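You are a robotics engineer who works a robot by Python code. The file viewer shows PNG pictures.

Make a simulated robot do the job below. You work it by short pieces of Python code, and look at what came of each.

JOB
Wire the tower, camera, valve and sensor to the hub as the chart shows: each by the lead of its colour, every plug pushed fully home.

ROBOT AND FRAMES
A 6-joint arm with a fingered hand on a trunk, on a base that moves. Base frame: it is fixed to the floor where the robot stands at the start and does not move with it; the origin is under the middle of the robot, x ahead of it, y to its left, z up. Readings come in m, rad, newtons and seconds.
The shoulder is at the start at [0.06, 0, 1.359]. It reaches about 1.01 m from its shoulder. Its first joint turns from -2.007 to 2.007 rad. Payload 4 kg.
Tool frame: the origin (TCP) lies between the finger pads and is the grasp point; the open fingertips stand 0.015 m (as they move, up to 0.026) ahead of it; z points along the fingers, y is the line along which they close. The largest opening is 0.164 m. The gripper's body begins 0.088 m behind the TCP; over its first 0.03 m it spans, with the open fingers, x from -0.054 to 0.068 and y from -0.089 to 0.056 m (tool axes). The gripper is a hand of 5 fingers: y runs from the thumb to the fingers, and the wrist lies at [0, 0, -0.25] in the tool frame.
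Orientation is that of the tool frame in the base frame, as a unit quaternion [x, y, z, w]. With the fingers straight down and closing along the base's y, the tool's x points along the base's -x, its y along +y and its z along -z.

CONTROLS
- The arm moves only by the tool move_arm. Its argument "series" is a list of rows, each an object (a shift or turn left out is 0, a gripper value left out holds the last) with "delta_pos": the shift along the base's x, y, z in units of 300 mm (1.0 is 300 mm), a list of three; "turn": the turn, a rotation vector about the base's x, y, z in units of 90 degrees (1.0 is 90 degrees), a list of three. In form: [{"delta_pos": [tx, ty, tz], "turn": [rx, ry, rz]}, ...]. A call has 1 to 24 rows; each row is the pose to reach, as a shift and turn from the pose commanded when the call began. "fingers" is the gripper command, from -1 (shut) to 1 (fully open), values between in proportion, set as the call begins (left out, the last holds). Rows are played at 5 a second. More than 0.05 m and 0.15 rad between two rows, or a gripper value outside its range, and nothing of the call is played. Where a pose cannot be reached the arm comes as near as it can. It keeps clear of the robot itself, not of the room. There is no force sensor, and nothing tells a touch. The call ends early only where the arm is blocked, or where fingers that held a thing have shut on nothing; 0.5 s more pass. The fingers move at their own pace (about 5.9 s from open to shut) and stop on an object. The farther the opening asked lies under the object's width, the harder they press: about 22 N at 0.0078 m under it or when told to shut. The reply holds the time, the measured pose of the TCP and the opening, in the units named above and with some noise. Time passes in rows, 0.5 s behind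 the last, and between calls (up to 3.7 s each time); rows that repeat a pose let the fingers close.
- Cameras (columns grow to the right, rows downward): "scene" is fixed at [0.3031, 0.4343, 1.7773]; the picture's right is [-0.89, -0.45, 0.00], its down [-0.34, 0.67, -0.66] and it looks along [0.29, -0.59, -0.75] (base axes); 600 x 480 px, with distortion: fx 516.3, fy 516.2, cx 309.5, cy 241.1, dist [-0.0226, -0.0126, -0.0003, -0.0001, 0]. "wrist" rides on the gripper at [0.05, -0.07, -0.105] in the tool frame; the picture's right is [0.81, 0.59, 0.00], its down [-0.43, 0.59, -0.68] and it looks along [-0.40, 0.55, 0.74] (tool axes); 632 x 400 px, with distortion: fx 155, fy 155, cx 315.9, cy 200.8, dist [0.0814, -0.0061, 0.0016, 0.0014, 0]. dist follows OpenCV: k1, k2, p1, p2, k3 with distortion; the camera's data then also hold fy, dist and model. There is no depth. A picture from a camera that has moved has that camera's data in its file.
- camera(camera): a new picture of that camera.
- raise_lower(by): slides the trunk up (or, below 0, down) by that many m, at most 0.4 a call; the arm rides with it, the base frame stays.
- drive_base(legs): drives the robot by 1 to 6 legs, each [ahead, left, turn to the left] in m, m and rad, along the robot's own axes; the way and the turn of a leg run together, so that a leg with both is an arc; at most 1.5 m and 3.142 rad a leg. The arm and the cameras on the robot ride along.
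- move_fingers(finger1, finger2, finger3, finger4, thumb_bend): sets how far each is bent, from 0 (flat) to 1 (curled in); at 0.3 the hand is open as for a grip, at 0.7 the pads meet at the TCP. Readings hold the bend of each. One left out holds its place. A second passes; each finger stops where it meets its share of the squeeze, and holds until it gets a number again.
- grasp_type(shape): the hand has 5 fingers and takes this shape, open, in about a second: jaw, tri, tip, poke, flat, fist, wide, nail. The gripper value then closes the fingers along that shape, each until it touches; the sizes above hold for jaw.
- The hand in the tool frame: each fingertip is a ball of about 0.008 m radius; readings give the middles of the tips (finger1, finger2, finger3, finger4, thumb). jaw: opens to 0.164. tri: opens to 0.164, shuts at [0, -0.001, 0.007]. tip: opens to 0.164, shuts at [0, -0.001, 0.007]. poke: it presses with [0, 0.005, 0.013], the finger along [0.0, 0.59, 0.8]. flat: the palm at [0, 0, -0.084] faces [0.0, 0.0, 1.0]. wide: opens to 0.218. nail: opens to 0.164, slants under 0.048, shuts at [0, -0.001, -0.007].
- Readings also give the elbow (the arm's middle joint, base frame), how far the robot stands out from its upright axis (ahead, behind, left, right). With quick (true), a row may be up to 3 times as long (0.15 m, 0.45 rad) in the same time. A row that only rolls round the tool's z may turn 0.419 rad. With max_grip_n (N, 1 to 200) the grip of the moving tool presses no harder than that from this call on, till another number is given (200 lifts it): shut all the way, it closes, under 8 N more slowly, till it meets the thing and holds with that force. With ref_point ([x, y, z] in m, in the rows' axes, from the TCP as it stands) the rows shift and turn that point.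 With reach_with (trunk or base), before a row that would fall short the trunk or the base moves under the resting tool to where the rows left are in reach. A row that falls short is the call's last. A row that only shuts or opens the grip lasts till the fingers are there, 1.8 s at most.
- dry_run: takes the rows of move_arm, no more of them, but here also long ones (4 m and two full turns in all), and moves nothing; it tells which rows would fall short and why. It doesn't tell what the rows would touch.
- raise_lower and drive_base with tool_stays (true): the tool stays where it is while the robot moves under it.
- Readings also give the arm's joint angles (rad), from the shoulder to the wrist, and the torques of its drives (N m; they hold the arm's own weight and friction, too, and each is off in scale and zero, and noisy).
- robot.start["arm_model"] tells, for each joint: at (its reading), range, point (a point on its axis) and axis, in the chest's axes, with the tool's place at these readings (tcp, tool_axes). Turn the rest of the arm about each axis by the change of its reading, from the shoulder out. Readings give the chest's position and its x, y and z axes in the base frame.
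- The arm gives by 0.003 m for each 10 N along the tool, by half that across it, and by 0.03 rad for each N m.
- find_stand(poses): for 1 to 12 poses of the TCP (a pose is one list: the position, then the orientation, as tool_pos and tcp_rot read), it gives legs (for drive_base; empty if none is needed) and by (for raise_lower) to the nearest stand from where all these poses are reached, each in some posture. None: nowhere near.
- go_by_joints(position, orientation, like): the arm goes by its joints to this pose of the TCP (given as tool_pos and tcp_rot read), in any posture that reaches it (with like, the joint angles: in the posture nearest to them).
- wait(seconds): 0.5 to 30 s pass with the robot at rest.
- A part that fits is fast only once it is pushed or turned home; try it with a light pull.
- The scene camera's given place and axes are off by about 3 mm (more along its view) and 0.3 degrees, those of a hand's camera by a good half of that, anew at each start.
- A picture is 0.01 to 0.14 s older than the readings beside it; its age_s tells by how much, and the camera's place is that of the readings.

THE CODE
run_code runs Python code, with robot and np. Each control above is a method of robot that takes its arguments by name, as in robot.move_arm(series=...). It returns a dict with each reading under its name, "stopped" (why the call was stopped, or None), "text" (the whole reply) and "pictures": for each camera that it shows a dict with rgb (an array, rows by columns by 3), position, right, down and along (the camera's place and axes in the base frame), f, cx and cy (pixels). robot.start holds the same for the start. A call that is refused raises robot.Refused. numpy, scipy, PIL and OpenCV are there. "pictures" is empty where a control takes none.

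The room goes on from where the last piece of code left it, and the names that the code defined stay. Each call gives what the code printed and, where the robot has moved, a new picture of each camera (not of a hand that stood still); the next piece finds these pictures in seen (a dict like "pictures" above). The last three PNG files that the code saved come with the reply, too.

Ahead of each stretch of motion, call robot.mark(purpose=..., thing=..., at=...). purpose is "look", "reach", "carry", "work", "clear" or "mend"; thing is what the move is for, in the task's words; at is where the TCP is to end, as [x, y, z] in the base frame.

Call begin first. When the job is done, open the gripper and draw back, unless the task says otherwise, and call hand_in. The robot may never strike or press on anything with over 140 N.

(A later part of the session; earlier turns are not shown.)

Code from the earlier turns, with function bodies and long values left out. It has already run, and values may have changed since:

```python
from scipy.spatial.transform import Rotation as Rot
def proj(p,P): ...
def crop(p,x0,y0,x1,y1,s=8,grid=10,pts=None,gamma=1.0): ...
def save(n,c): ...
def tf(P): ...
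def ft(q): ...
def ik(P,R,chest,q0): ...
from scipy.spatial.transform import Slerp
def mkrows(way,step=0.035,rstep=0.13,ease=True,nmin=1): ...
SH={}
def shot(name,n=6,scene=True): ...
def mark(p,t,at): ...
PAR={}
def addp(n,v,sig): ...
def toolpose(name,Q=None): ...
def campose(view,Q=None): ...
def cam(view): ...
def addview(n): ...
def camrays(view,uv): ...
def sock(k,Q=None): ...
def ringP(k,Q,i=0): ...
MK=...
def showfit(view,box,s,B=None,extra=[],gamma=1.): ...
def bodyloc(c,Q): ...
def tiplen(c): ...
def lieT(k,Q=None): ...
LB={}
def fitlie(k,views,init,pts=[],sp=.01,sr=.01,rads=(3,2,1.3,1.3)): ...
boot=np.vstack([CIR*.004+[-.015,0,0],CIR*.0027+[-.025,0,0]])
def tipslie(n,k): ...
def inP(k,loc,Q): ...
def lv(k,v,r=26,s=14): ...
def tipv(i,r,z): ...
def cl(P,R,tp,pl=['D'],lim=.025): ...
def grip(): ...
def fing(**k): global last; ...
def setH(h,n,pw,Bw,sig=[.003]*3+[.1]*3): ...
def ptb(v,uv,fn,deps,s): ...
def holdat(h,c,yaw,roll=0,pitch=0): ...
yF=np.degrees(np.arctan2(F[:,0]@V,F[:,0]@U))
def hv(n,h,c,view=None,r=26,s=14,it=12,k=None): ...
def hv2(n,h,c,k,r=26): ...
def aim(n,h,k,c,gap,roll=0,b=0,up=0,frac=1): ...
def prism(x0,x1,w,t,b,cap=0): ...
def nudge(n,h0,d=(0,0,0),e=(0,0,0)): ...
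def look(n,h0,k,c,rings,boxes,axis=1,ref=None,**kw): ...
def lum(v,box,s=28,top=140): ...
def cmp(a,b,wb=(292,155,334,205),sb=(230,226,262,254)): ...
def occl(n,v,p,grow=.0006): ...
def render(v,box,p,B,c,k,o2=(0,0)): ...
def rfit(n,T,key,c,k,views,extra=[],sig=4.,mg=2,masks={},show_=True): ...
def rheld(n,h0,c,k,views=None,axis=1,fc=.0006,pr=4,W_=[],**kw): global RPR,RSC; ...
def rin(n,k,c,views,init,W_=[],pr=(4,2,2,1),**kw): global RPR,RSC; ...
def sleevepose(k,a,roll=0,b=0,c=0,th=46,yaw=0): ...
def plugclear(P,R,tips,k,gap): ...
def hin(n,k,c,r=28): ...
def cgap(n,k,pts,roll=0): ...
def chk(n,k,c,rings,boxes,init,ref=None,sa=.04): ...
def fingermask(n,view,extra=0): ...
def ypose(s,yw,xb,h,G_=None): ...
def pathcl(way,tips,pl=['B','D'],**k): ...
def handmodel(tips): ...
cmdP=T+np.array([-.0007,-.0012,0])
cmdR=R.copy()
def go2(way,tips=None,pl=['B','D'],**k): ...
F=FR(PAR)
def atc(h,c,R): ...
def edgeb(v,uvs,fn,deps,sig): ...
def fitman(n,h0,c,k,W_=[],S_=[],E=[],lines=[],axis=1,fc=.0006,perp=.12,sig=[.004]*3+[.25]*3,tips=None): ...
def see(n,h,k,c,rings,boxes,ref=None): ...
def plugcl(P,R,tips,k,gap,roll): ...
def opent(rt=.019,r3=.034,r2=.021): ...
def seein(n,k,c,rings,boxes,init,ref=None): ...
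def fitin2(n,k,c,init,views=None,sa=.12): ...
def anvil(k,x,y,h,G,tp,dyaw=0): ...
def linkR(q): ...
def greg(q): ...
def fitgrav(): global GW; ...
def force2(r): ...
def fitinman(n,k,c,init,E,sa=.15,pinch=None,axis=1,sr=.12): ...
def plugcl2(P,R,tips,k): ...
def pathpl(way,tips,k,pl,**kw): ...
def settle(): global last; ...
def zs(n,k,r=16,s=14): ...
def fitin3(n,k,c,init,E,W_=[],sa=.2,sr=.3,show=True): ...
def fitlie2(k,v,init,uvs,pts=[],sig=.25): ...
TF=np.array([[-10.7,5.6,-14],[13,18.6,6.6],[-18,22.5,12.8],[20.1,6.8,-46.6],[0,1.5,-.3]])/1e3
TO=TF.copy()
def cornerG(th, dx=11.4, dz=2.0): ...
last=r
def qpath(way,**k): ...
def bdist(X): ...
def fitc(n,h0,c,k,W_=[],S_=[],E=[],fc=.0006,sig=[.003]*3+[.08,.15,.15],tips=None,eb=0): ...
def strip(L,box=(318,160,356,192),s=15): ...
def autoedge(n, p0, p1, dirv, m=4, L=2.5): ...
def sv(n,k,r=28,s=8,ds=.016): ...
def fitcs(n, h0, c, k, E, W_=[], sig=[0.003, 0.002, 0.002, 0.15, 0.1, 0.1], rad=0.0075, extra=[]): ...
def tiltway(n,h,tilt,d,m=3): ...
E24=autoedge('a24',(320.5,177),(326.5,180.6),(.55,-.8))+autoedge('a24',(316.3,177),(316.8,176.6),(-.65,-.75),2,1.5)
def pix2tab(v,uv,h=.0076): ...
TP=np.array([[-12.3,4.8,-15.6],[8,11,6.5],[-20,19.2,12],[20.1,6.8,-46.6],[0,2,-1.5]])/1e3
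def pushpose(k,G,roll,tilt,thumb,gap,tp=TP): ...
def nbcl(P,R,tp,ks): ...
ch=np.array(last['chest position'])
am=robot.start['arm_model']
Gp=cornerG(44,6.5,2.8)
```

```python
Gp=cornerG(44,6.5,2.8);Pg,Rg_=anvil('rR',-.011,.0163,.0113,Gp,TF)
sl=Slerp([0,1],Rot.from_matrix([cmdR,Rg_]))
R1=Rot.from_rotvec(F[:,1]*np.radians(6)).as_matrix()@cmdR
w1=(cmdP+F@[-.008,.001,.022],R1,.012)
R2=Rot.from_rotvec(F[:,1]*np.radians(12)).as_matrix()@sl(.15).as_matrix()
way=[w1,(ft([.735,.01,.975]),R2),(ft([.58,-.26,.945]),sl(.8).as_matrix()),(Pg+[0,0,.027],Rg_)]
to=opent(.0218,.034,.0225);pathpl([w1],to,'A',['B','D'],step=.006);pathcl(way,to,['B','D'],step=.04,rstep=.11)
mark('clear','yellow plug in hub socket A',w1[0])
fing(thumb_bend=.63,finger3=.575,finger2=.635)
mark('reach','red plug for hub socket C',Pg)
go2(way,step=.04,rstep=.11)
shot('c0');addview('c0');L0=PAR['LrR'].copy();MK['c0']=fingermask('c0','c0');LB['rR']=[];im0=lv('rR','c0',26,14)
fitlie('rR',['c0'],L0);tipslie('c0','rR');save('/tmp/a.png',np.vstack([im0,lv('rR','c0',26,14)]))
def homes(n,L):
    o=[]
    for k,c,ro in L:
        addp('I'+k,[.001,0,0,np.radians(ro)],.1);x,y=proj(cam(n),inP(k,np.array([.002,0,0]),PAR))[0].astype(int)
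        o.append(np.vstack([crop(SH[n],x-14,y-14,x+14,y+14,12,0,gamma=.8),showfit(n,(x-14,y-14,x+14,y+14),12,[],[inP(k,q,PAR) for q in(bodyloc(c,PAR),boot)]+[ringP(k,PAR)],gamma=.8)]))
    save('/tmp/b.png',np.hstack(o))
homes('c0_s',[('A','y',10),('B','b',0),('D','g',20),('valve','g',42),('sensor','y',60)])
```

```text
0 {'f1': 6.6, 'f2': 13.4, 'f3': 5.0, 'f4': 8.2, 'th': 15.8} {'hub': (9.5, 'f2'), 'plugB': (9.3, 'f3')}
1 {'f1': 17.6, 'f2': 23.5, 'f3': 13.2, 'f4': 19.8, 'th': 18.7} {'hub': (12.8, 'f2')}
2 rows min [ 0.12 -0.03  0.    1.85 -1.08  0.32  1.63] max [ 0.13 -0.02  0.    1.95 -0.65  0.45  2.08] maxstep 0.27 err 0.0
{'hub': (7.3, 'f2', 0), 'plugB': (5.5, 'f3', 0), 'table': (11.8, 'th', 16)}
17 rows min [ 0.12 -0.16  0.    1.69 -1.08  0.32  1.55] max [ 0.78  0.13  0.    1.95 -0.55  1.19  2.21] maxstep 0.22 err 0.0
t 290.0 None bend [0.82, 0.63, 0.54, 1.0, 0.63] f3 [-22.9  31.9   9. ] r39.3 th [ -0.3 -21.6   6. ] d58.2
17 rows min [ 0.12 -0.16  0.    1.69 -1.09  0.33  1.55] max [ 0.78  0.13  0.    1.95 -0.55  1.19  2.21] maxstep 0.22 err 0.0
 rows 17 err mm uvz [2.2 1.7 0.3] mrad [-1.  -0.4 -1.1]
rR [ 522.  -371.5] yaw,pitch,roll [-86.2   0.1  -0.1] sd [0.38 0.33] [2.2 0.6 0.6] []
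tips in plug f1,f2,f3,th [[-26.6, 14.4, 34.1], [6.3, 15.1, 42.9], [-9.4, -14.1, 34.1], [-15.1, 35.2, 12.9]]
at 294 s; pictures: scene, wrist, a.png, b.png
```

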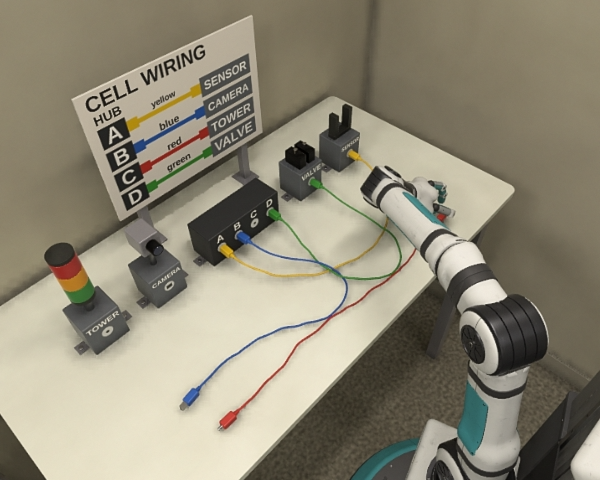

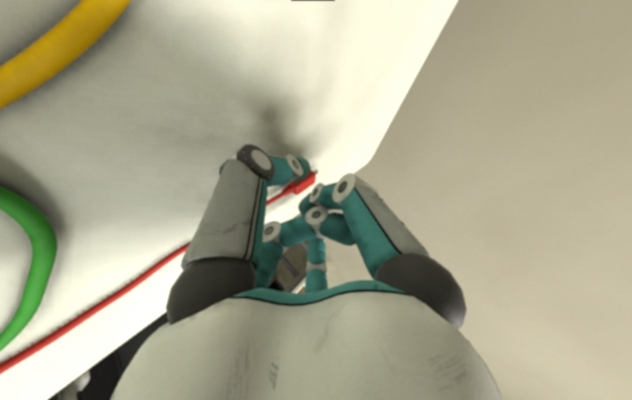

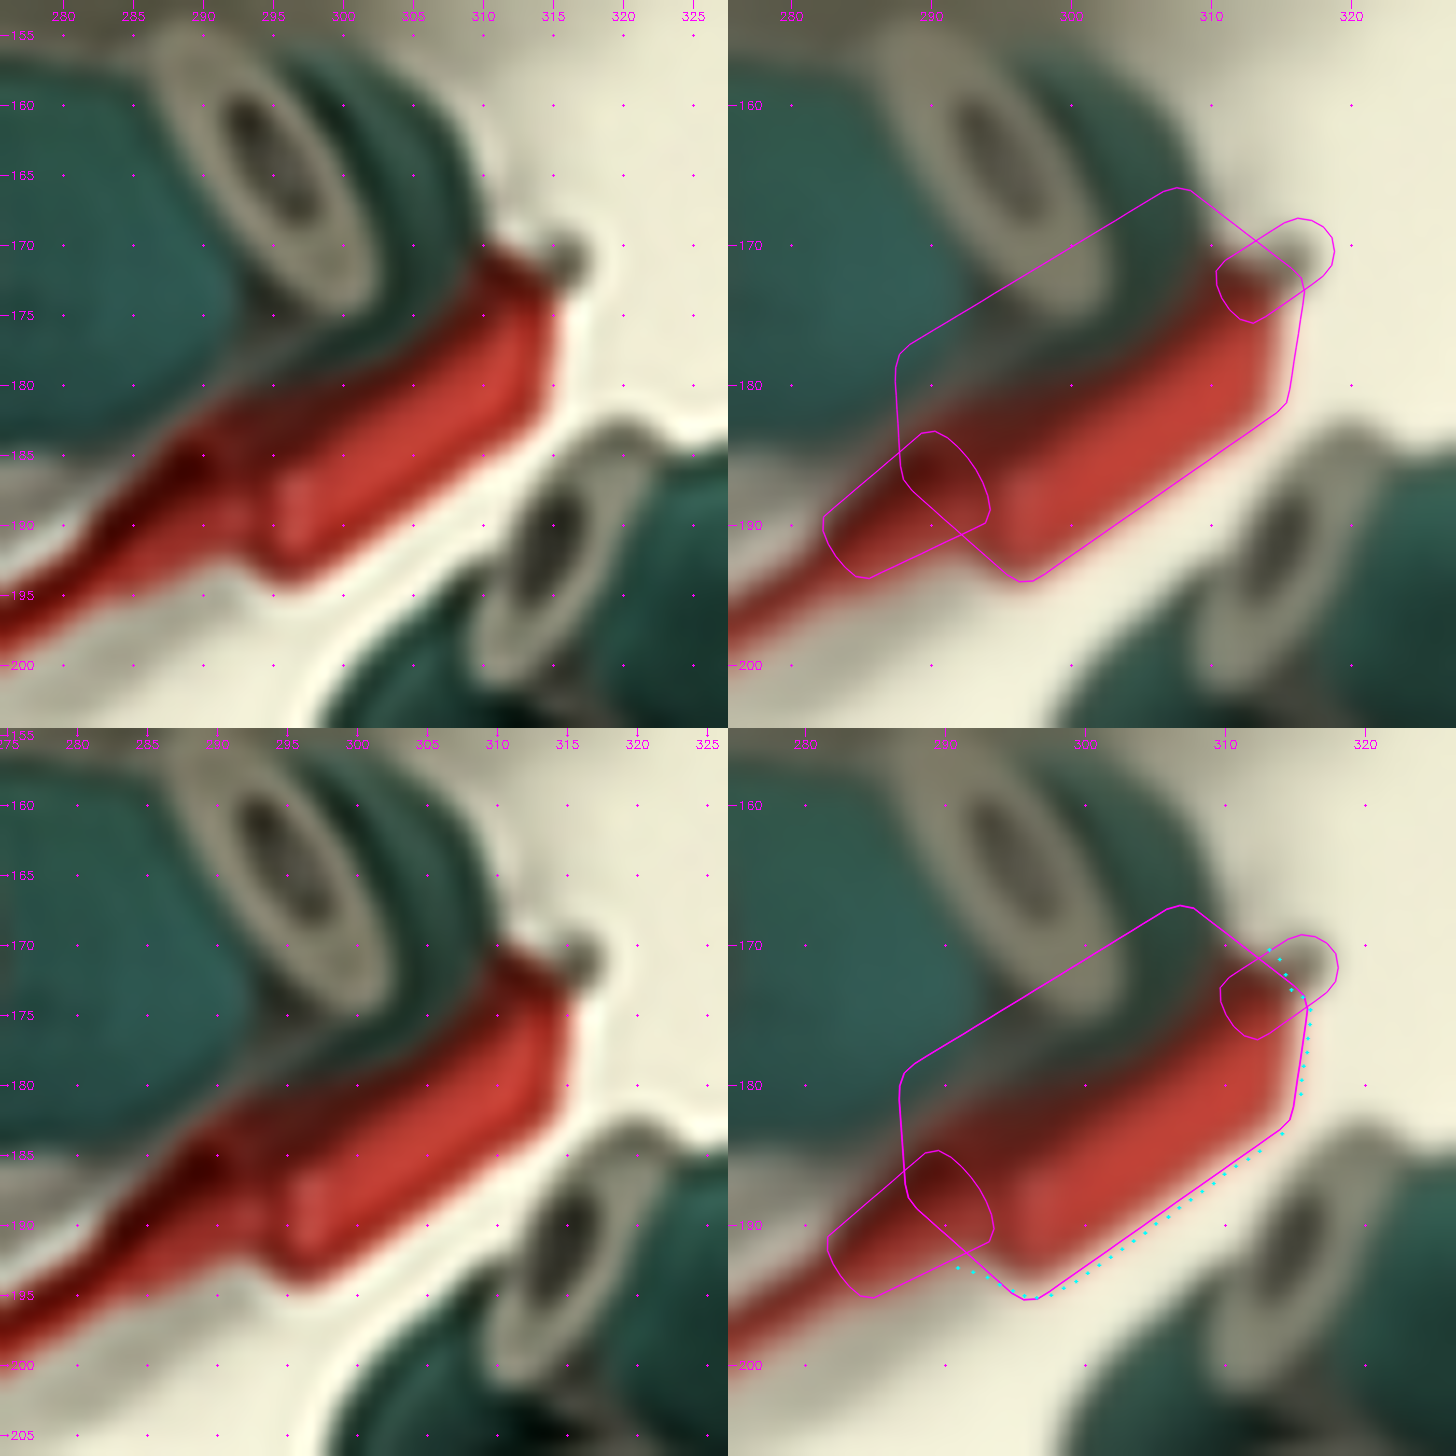

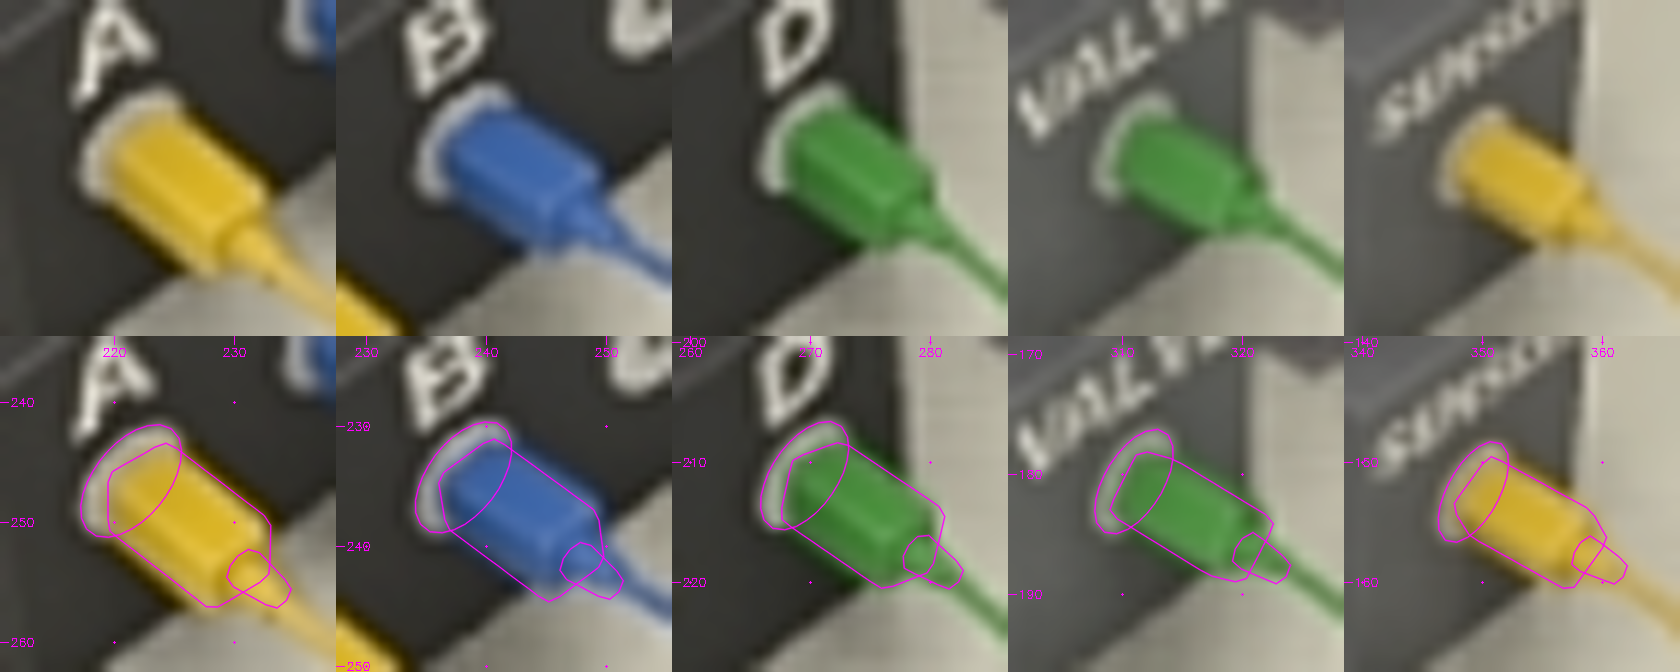

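```python
def lumedge(n,p0,p1,dirv,m=4,L=2.2,sg=1):
    ch_=SH[n]['rgbf']@[.3,.59,.11];from scipy.ndimage import map_coordinates as mc
    o=[];d=np.array(dirv,float);d/=np.linalg.norm(d);t=np.arange(-L,L+.01,.1)
    for f in np.linspace(0,1,m):
        c=np.array(p0)*(1-f)+np.array(p1)*f
        for it in range(2):
            P=c+t[:,None]*d;g=sg*np.gradient(mc(ch_,[P[:,1],P[:,0]],order=3));g=np.maximum(g-.3*g.max(),0);c=c+d*(g@t)/g.sum()
        o.append(tuple(c.round(2)))
    return o
Ec=lumedge('c0',(299.5,192.9),(311,185),(.57,.82),5)+lumedge('c0',(315.3,176.5),(314.9,180),(1,.1),2)+[(311.7,170.8),(293.3,193)]
fitlie2('rR','c0',L0,Ec,[((315.2,171.7),(22.25,0,0),.4),((283,192.6),(-25,0,0),.7)],.35);tipslie('c0','rR')
p,B=lieT('rR');im0=lv('rR','c0',26,14)
fing(thumb_bend=.785)
T,R=toolpose('c0');th_=(np.array(last['fingertips'][4])+[0,.0012,.0002])/2
d=np.array([-.0112,.0162,.0034])-(T+R@th_-p)@B;print(d*1e3,((T+R@np.array(last['fingertips'][2])-p)@B+d)*1e3)
assert np.abs(d[:2]).max()<.007
go2([(cmdP+B@(d*[1,1,.45]),cmdR),(cmdP+B@d,cmdR)],step=.009);grip()
shot('c1');addview('c1');tipslie('c1','rR');print(force2(last),force2(SH['c0']['r']))
save('/tmp/a.png',np.vstack([im0,lv('rR','c1',26,14)]))
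```

```text
rR [ 523.2 -370.5] [-87.6   0.1  -0. ] [0.32 0.29] 1.3 [[0.4, 0.1, 0.0, -0.3, -0.5, -0.8, -0.5, -0.7, -1.8], [0.2, -0.3], [-0.8, -0.3]]
tips in plug f1,f2,f3,th [[-26.0, 12.5, 34.1], [6.9, 14.0, 42.9], [-8.1, -15.5, 34.1], [-15.1, 33.6, 12.9]]
t 295.3 None bend [0.83, 0.63, 0.57, 1.0, 0.73] f3 [-19.7  28.7   6.2] r34.8 th [-0.1  0.   1.2] d35.1
[ -0.50010554  -2.70327898 -26.36342207] [ -8.57280114 -18.15927505   7.70355015]
3 rows min [ 0.78  0.12  0.    1.69 -0.9   1.15  2.22] max [ 0.78  0.13  0.    1.75 -0.88  1.2   2.27] maxstep 0.03 err 0.0
 rows 3 err mm uvz [ 2.7  2.7 -0.2] mrad [-3.5 -0.9 -0.3]
bend [0.83, 0.63, 0.57, 1.0, 0.75] f3 [-19.7  28.7   6.2] r34.8 th [0.6 1.6 0.4] d34.4
tips in plug f1,f2,f3,th [[-27.4, 8.7, 11.1], [5.3, 11.8, 16.0], [-9.6, -17.7, 7.1], [-11.7, 16.5, 3.9]]
[ 0.4  0.7 -0.2] [-0.1  0.5 -0. ]
at 296 s; pictures: scene, wrist, a.png
```

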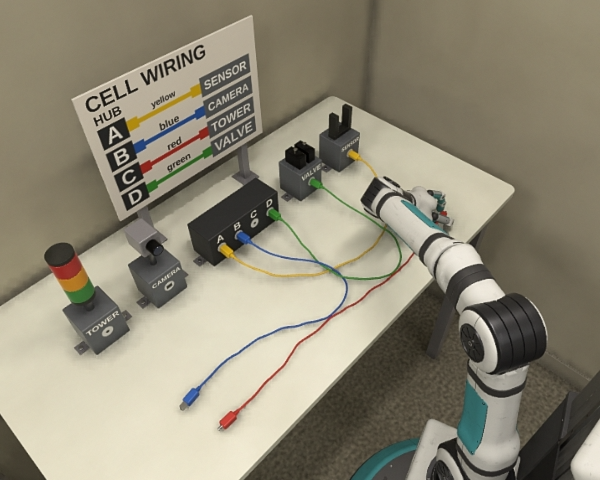

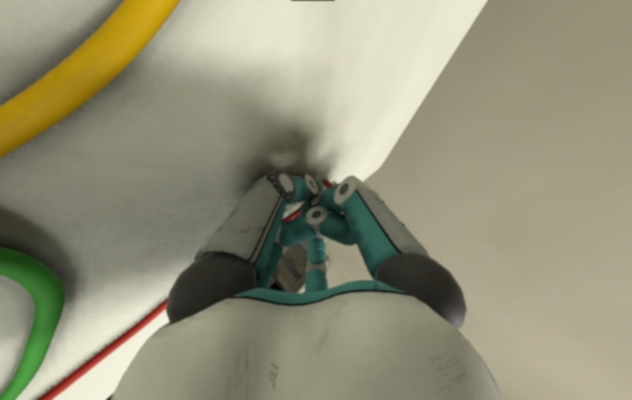

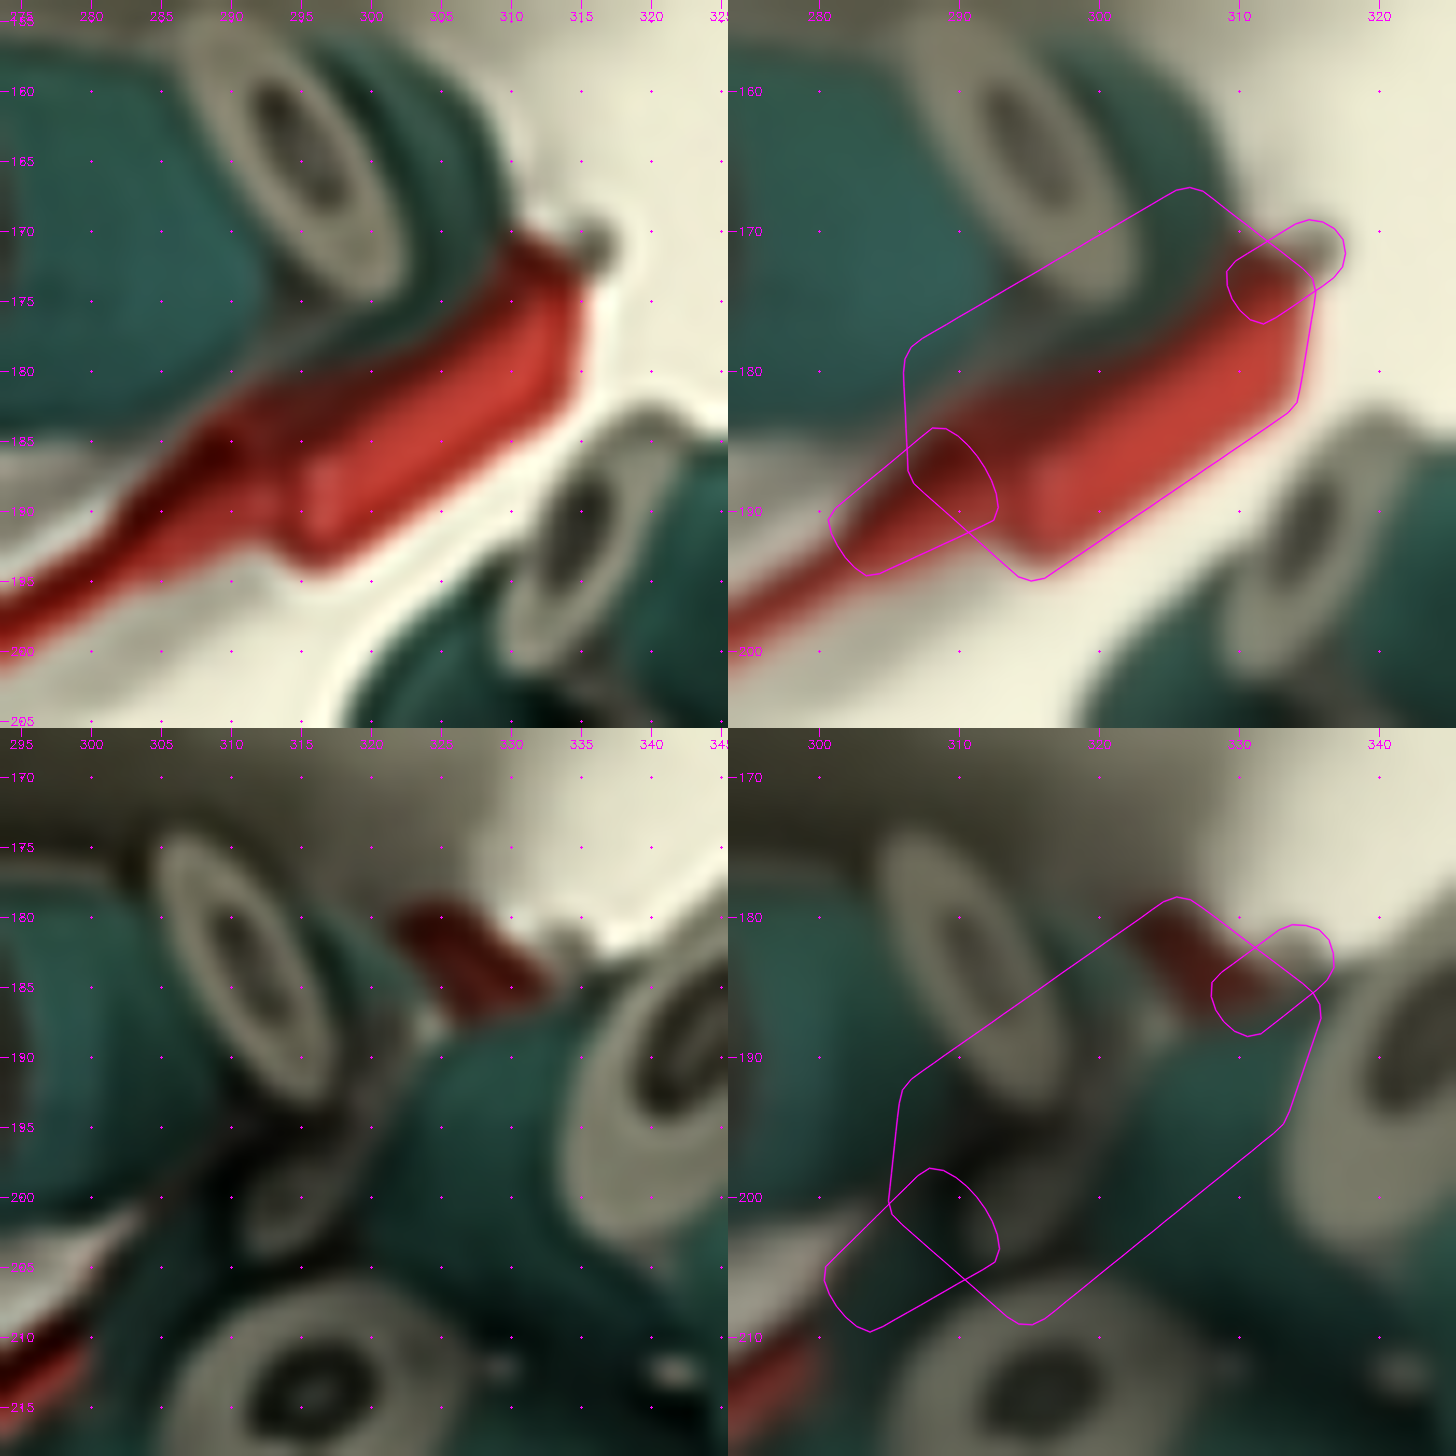

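```python
fing(finger3=.69);t=np.array(last['fingertips']);dd=np.linalg.norm(t[2]-t[4])
shot('c2',scene=False);addview('c2');tipslie('c2','rR');setH('Hc','c2',*lieT('rR'));print(force2(last))
im0=hv('c2','Hc','r',r=20,s=14)
if .0275<dd<.0325:
    mark('carry','red plug to hub socket C',holdat('Hc',sock('C')+F@[-.006-tiplen('r'),0,0],yF,32)[0])
    go2([(cmdP+F@[.002,.003,.014],cmdR)],step=.007);grip()
    shot('c3');addview('c3')
    save('/tmp/a.png',np.vstack([im0,hv('c3','Hc','r',r=20,s=14),hv('c3','Hc','r','c3_s',r=14,s=20)]))
else: save('/tmp/a.png',im0)
```

```text
t 297.6 None bend [0.83, 0.63, 0.58, 1.0, 0.77] f3 [-16.9  22.9  12.2] r28.5 th [-0.2  0.9 -0.7] d30.5
tips in plug f1,f2,f3,th [[-26.4, 7.8, 10.3], [7.0, 10.8, 15.9], [-4.0, -13.8, 0.9], [-11.5, 15.6, 3.8]]
[ 0.3 -0.4 -1.9]
3 rows min [ 0.77  0.12  0.    1.73 -0.9   1.16  2.24] max [ 0.78  0.13  0.    1.75 -0.89  1.18  2.27] maxstep 0.01 err 0.0
 rows 3 err mm uvz [0.9 0.2 0.7] mrad [-2.  -1.9 -0.3]
bend [0.83, 0.63, 0.58, 1.0, 0.77] f3 [-17.3  23.7  12.7] r29.3 th [-0.2  0.9 -0.7] d31.5
at 299 s; pictures: scene, wrist, a.png
```

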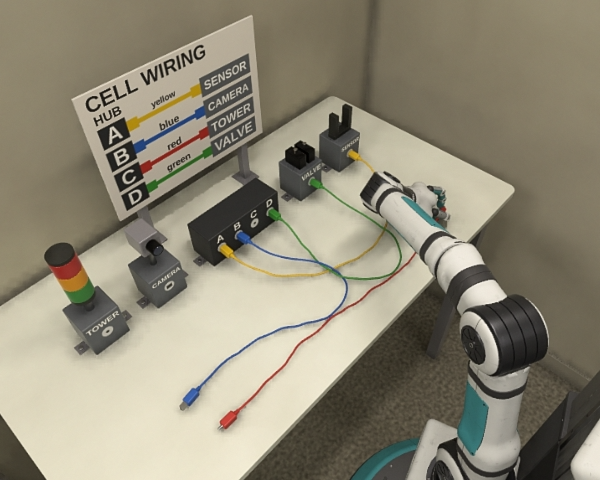

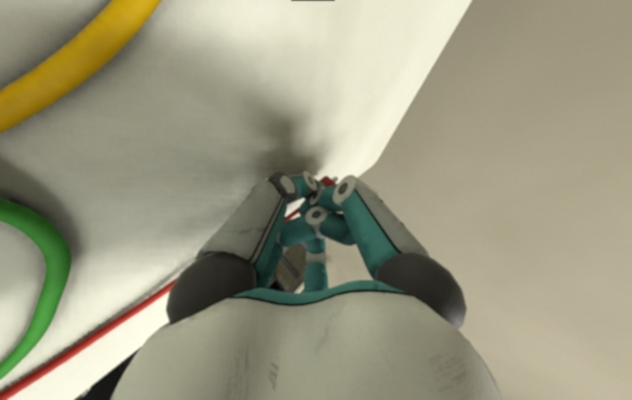

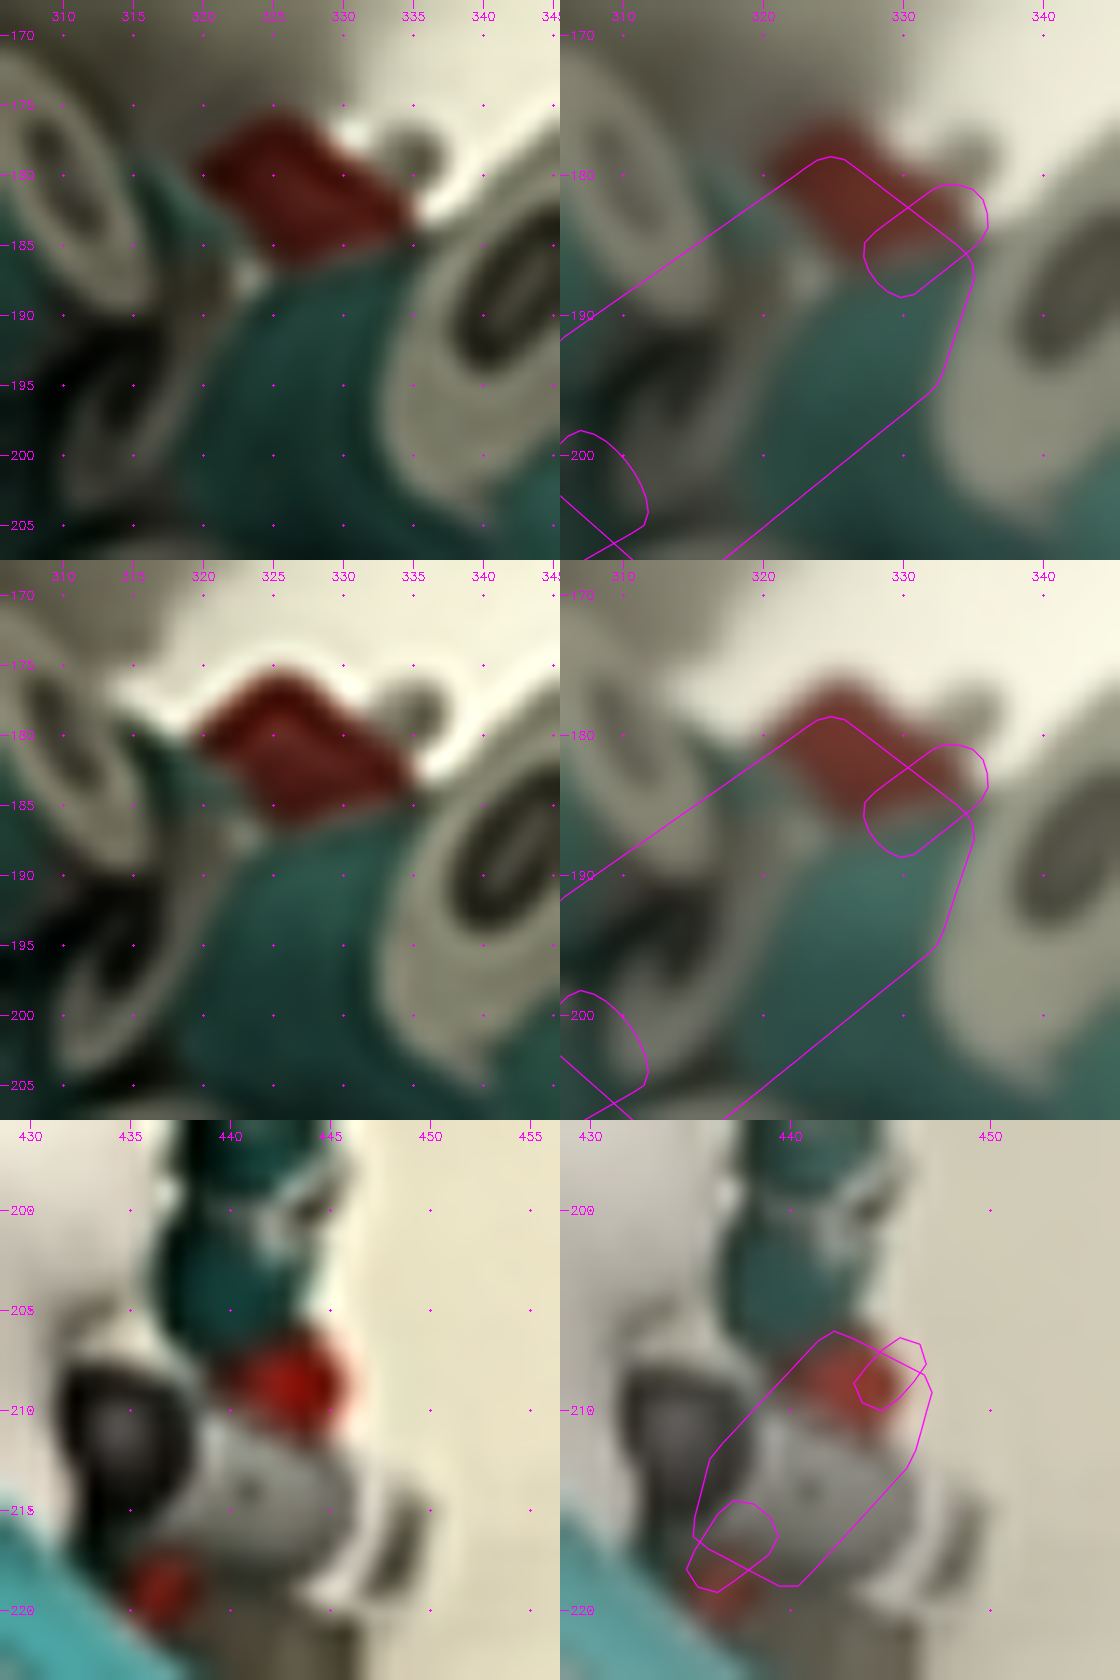

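```python
Ec=lumedge('c3',(320.5,178.2),(323.7,175.8),(-.6,-.8),3)+lumedge('c3',(328.3,176.2),(329.8,177.4),(.62,-.78),2)+[(334.6,181.4)]
print(np.array(Ec).tolist())
fitlie2('rR','c2',PAR['LrR'].copy(),[(x,y+.2) for x,y in Ec],[((334.4,179.0),(22.25,0,0),.35)],.35);tipslie('c2','rR');setH('Hc','c2',*lieT('rR'))
fitc('c3','Hc','r',None,W_=[((334.5,178.8),(22.25,0,0),.35)],E=[('','body',Ec,.35)],sig=[.001]*3+[.04,.03,.05])
tp=np.array(last['fingertips']);zt=PAR['zt'][0];ro=32
way=[holdat('Hc3',ft([.565,-.352,zt+.065]),-66,5),holdat('Hc3',ft([.67,-.25,zt+.095]),-32,16),holdat('Hc3',ft([.74,-.11,zt+.09]),-6,28),
     holdat('Hc3',sock('C')+F@[-.048,-.003,.010],yF,ro),holdat('Hc3',sock('C')+F@[-.031,0,0],yF,ro)+(.009,)]
P_,R_=mkrows(way,step=.028,rstep=.1)
for i in range(len(P_)-9,len(P_)): print(nbcl(P_[i],R_[i].as_matrix(),tp,'BD'))
pathcl(way,tp,['B','D','valve'],step=.028,rstep=.1)
```

```text
[[320.96, 178.81], [322.51, 177.55], [324.13, 176.37], [327.83, 176.79], [329.31, 178.02], [334.6, 181.4]]
rR [ 525.6 -371.2] [-79.6   0.2  -0. ] [0.58 0.46] 2.3 [[-0.3, -0.3, -0.6, -0.0, -0.3, 1.0], [1.9, 0.7]]
tips in plug f1,f2,f3,th [[-26.2, 9.1, 10.2], [7.3, 7.4, 15.9], [-7.1, -15.4, 0.9], [-10.3, 14.8, 3.8]]
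Hc3 [ -0.8 -13.5   2.2] [25.5  1.1 -1. ] sd [0.4 0.3 0.5] [2.1 1.3 1.5] 
 res [[0.9, 0.1], [0.0, -0.2, -0.6, 0.3, -0.1, 0.7], [1.1, 0.5]]
 tips in plug f1,f2,f3,th [[-27.5, 9.0, 8.7], [6.3, 7.9, 16.2], [-7.5, -15.8, 0.7], [-10.9, 15.4, 3.6]] world ypr [-78.7   1.8   0.1]
{'B': [(161.5, 'th'), (147.2, 'th')], 'D': [(107.5, 'th'), (86.3, 'th')]}
{'B': [(141.2, 'th'), (127.2, 'th')], 'D': [(86.6, 'th'), (72.8, 'th')]}
{'B': [(122.5, 'th'), (109.8, 'th')], 'D': [(68.2, 'f2'), (58.6, 'th')]}
{'B': [(97.3, 'th'), (88.8, 'th')], 'D': [(47.5, 'f3'), (34.8, 'f3')]}
{'B': [(66.1, 'th'), (59.7, 'th')], 'D': [(31.4, 'f3'), (15.3, 'f3')]}
{'B': [(41.5, 'th'), (36.4, 'th')], 'D': [(27.6, 'f3'), (15.7, 'f3')]}
{'B': [(30.5, 'th'), (27.2, 'th')], 'D': [(23.6, 'f3'), (12.8, 'f3')]}
{'B': [(23.2, 'th'), (21.6, 'th')], 'D': [(19.4, 'f3'), (11.2, 'f3')]}
{'B': [(21.2, 'th'), (20.1, 'th')], 'D': [(17.2, 'f3'), (10.1, 'f3')]}
{'plugD': (11.3, 'f3', 19), 'hub': (15.4, 'f2', 19), 'plugB': (16.2, 'th', 19)}
20 rows min [ 0.49 -0.09  0.    1.73 -0.89  0.65  0.86] max [0.77 0.12 0.   1.76 0.39 1.18 2.25] maxstep 0.12 err 0.0
at 299 s; pictures: none, as the robot has not moved
```

```python
go2(way,step=.028,rstep=.1);grip()
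see('c4','Hc3','C','r',['C'],['hub']);print(force2(last))
```

```text
20 rows min [ 0.49 -0.09  0.    1.73 -0.89  0.65  0.86] max [0.77 0.12 0.   1.76 0.39 1.18 2.25] maxstep 0.12 err 0.0
 rows 20 err mm uvz [-1.4  0.7  0.6] mrad [-2.5  0.8 -2. ]
bend [0.83, 0.63, 0.58, 1.0, 0.78] f3 [-17.3  23.7  12.7] r29.3 th [ 0.4  2.  -1.5] d31.4
tip - socket (in, left, up) mm [-6.62  0.19  1.32] yaw,pitch,roll [-0.  -0.  31.8] T [ 0.6 -0.7  0.7  0.  -0.4 -0.6]
[ 0.4 -0.4 -1.2]
at 304 s; pictures: scene, wrist, a.png, b.png
```

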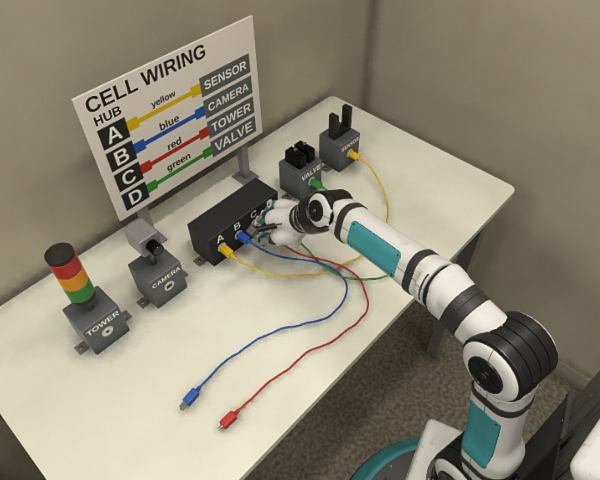

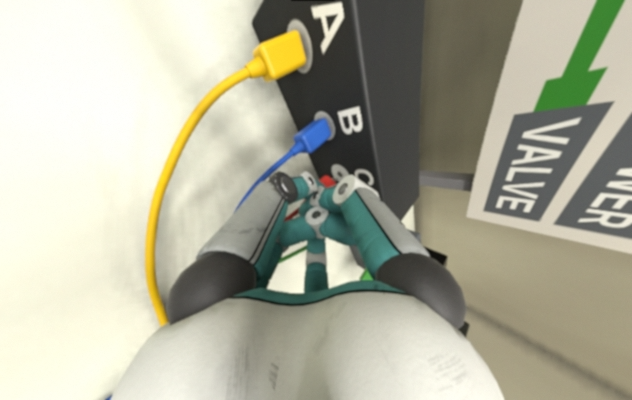

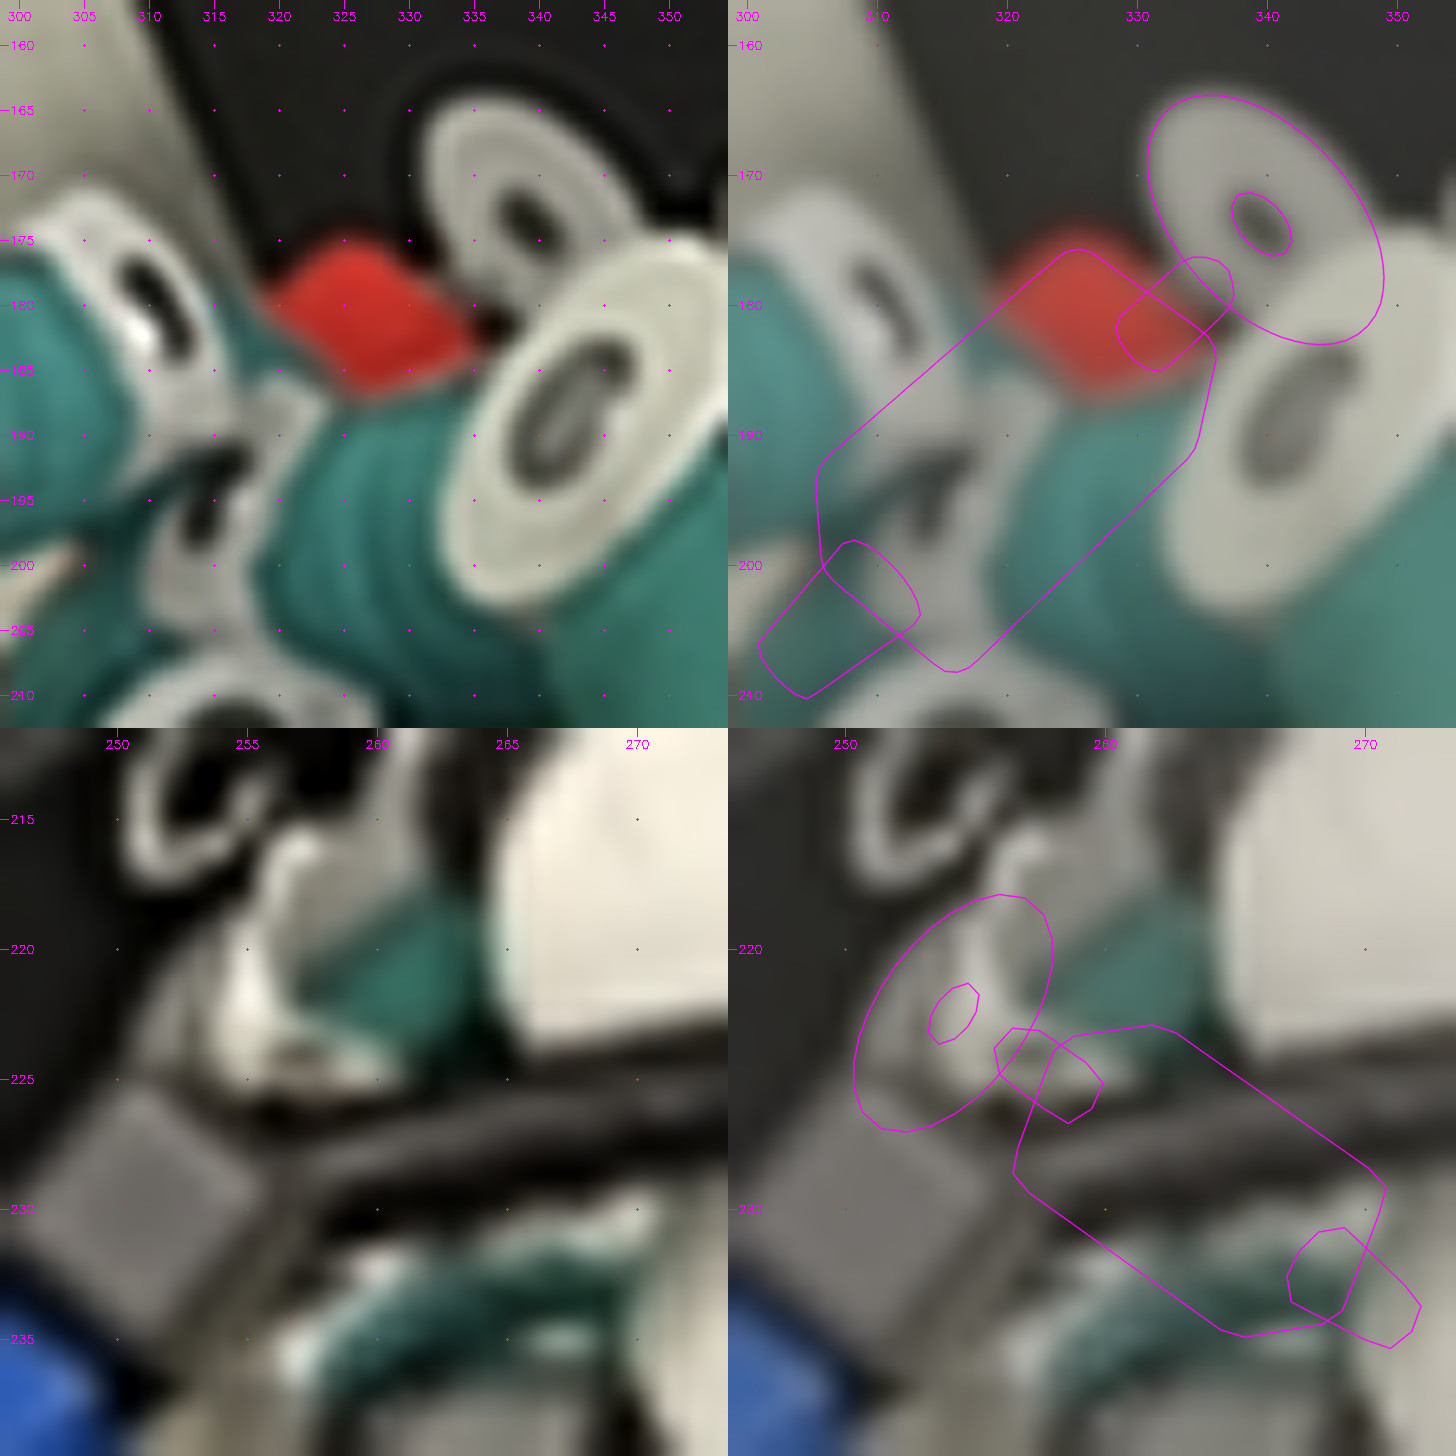

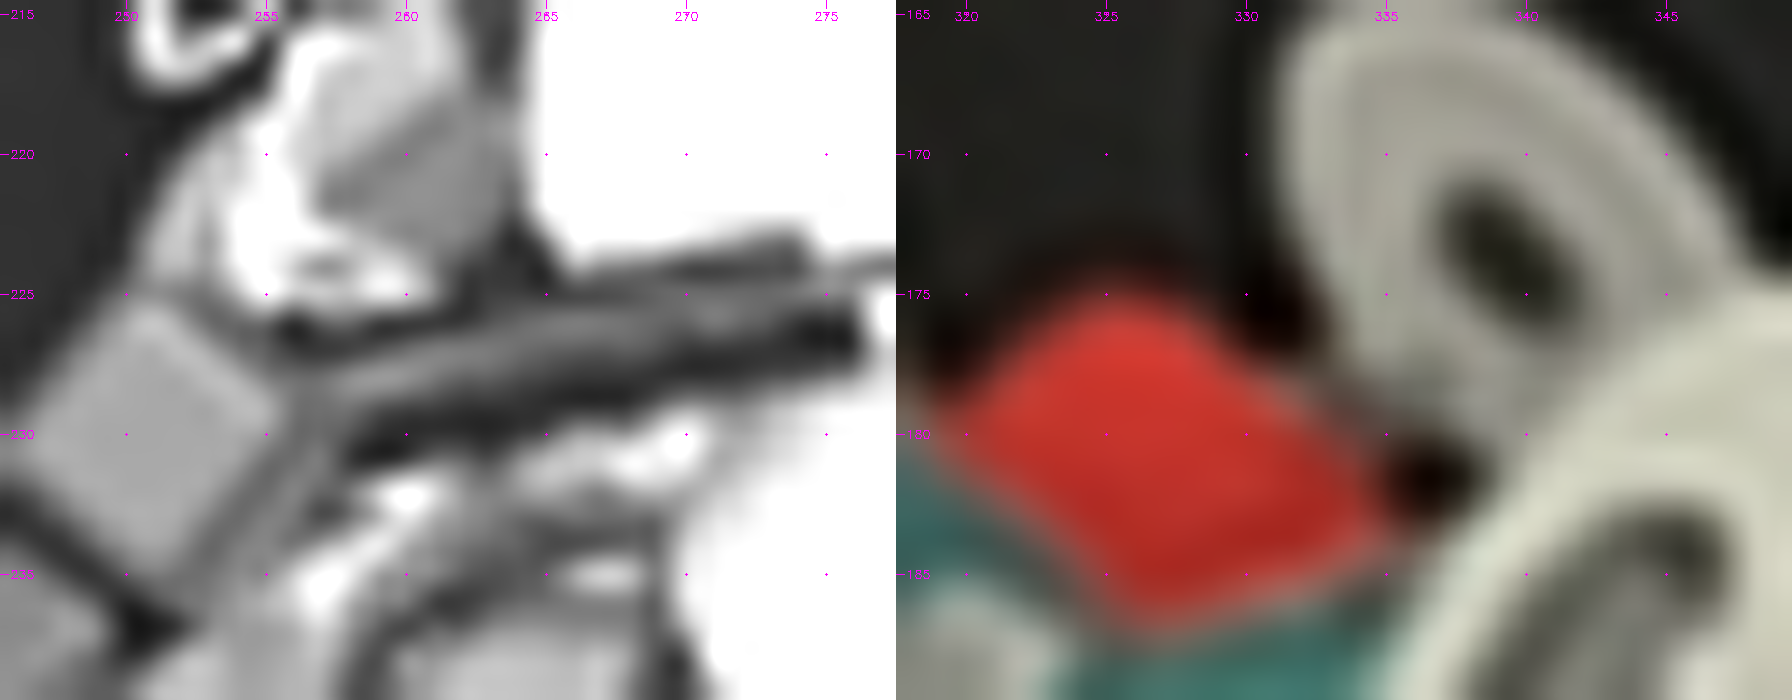

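```python
E4=autoedge('c4',(321,178),(323.3,176),(-.65,-.75),3)+autoedge('c4',(328,176.3),(333.5,180.3),(.6,-.8),3)
e=fitc('c4','Hc3','r','C',W_=[((334.4,178.5),(22.25,0,0),.7)],E=[('','body',E4,.5)],sig=[.0006]*3+[.06,.03,.03])
mark('work','push red plug into hub socket C',cmdP+F@[.024,0,0])
go2([(cmdP+F@[-e[0]-.002,-e[1],-e[2]],cmdR),(cmdP+F@[-e[0]+.002,-e[1],-e[2]],cmdR,.002)],step=.003);grip()
see('c5','Hc4','C','r',['C'],['hub'],'c4');print(force2(last))
```

```text
Hc4 [ -0.3 -13.1   1.6] [25.4  1.1 -0.2] sd [0.4 0.3 0.4] [3.  1.5 1.3] 
 res [[0.3, -0.8], [0.6, 0.4, 0.1, 1.2, 0.5, -0.2], [1.1, 0.1]]
 tips in plug f1,f2,f3,th [[-28.0, 9.2, 9.2], [5.8, 7.7, 16.9], [-8.2, -15.8, 1.3], [-11.2, 15.2, 5.6]] world ypr [ 0.7 -0.1 31.7]
tip - socket (in, left, up) mm [-6.13  0.95  0.86] yaw,pitch,roll [ 0.7 -0.1 31.7] T [ 0.6 -0.7  0.7  0.  -0.4 -0.6]
4 rows min [0.49 0.03 0.   1.71 0.39 0.65 0.86] max [0.49 0.06 0.   1.74 0.39 0.65 0.86] maxstep 0.01 err 0.0
 rows 4 err mm uvz [-0.8  0.3  0.3] mrad [-1.4  0.9  0.6]
bend [0.83, 0.63, 0.58, 1.0, 0.77] f3 [-16.4  21.9  13.4] r27.4 th [ 0.4  2.  -1.5] d30.0
force [2.3 0.9 0.5]
tip - socket (in, left, up) mm [ 1.81 -0.27 -0.77] yaw,pitch,roll [ 0.7 -0.1 31.7] T [-0.1 -0.3  0.2  0.  -0.1 -0.3]
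[ 3.1  0.  -1.2]
at 305 s; pictures: scene, wrist, a.png, b.png
```

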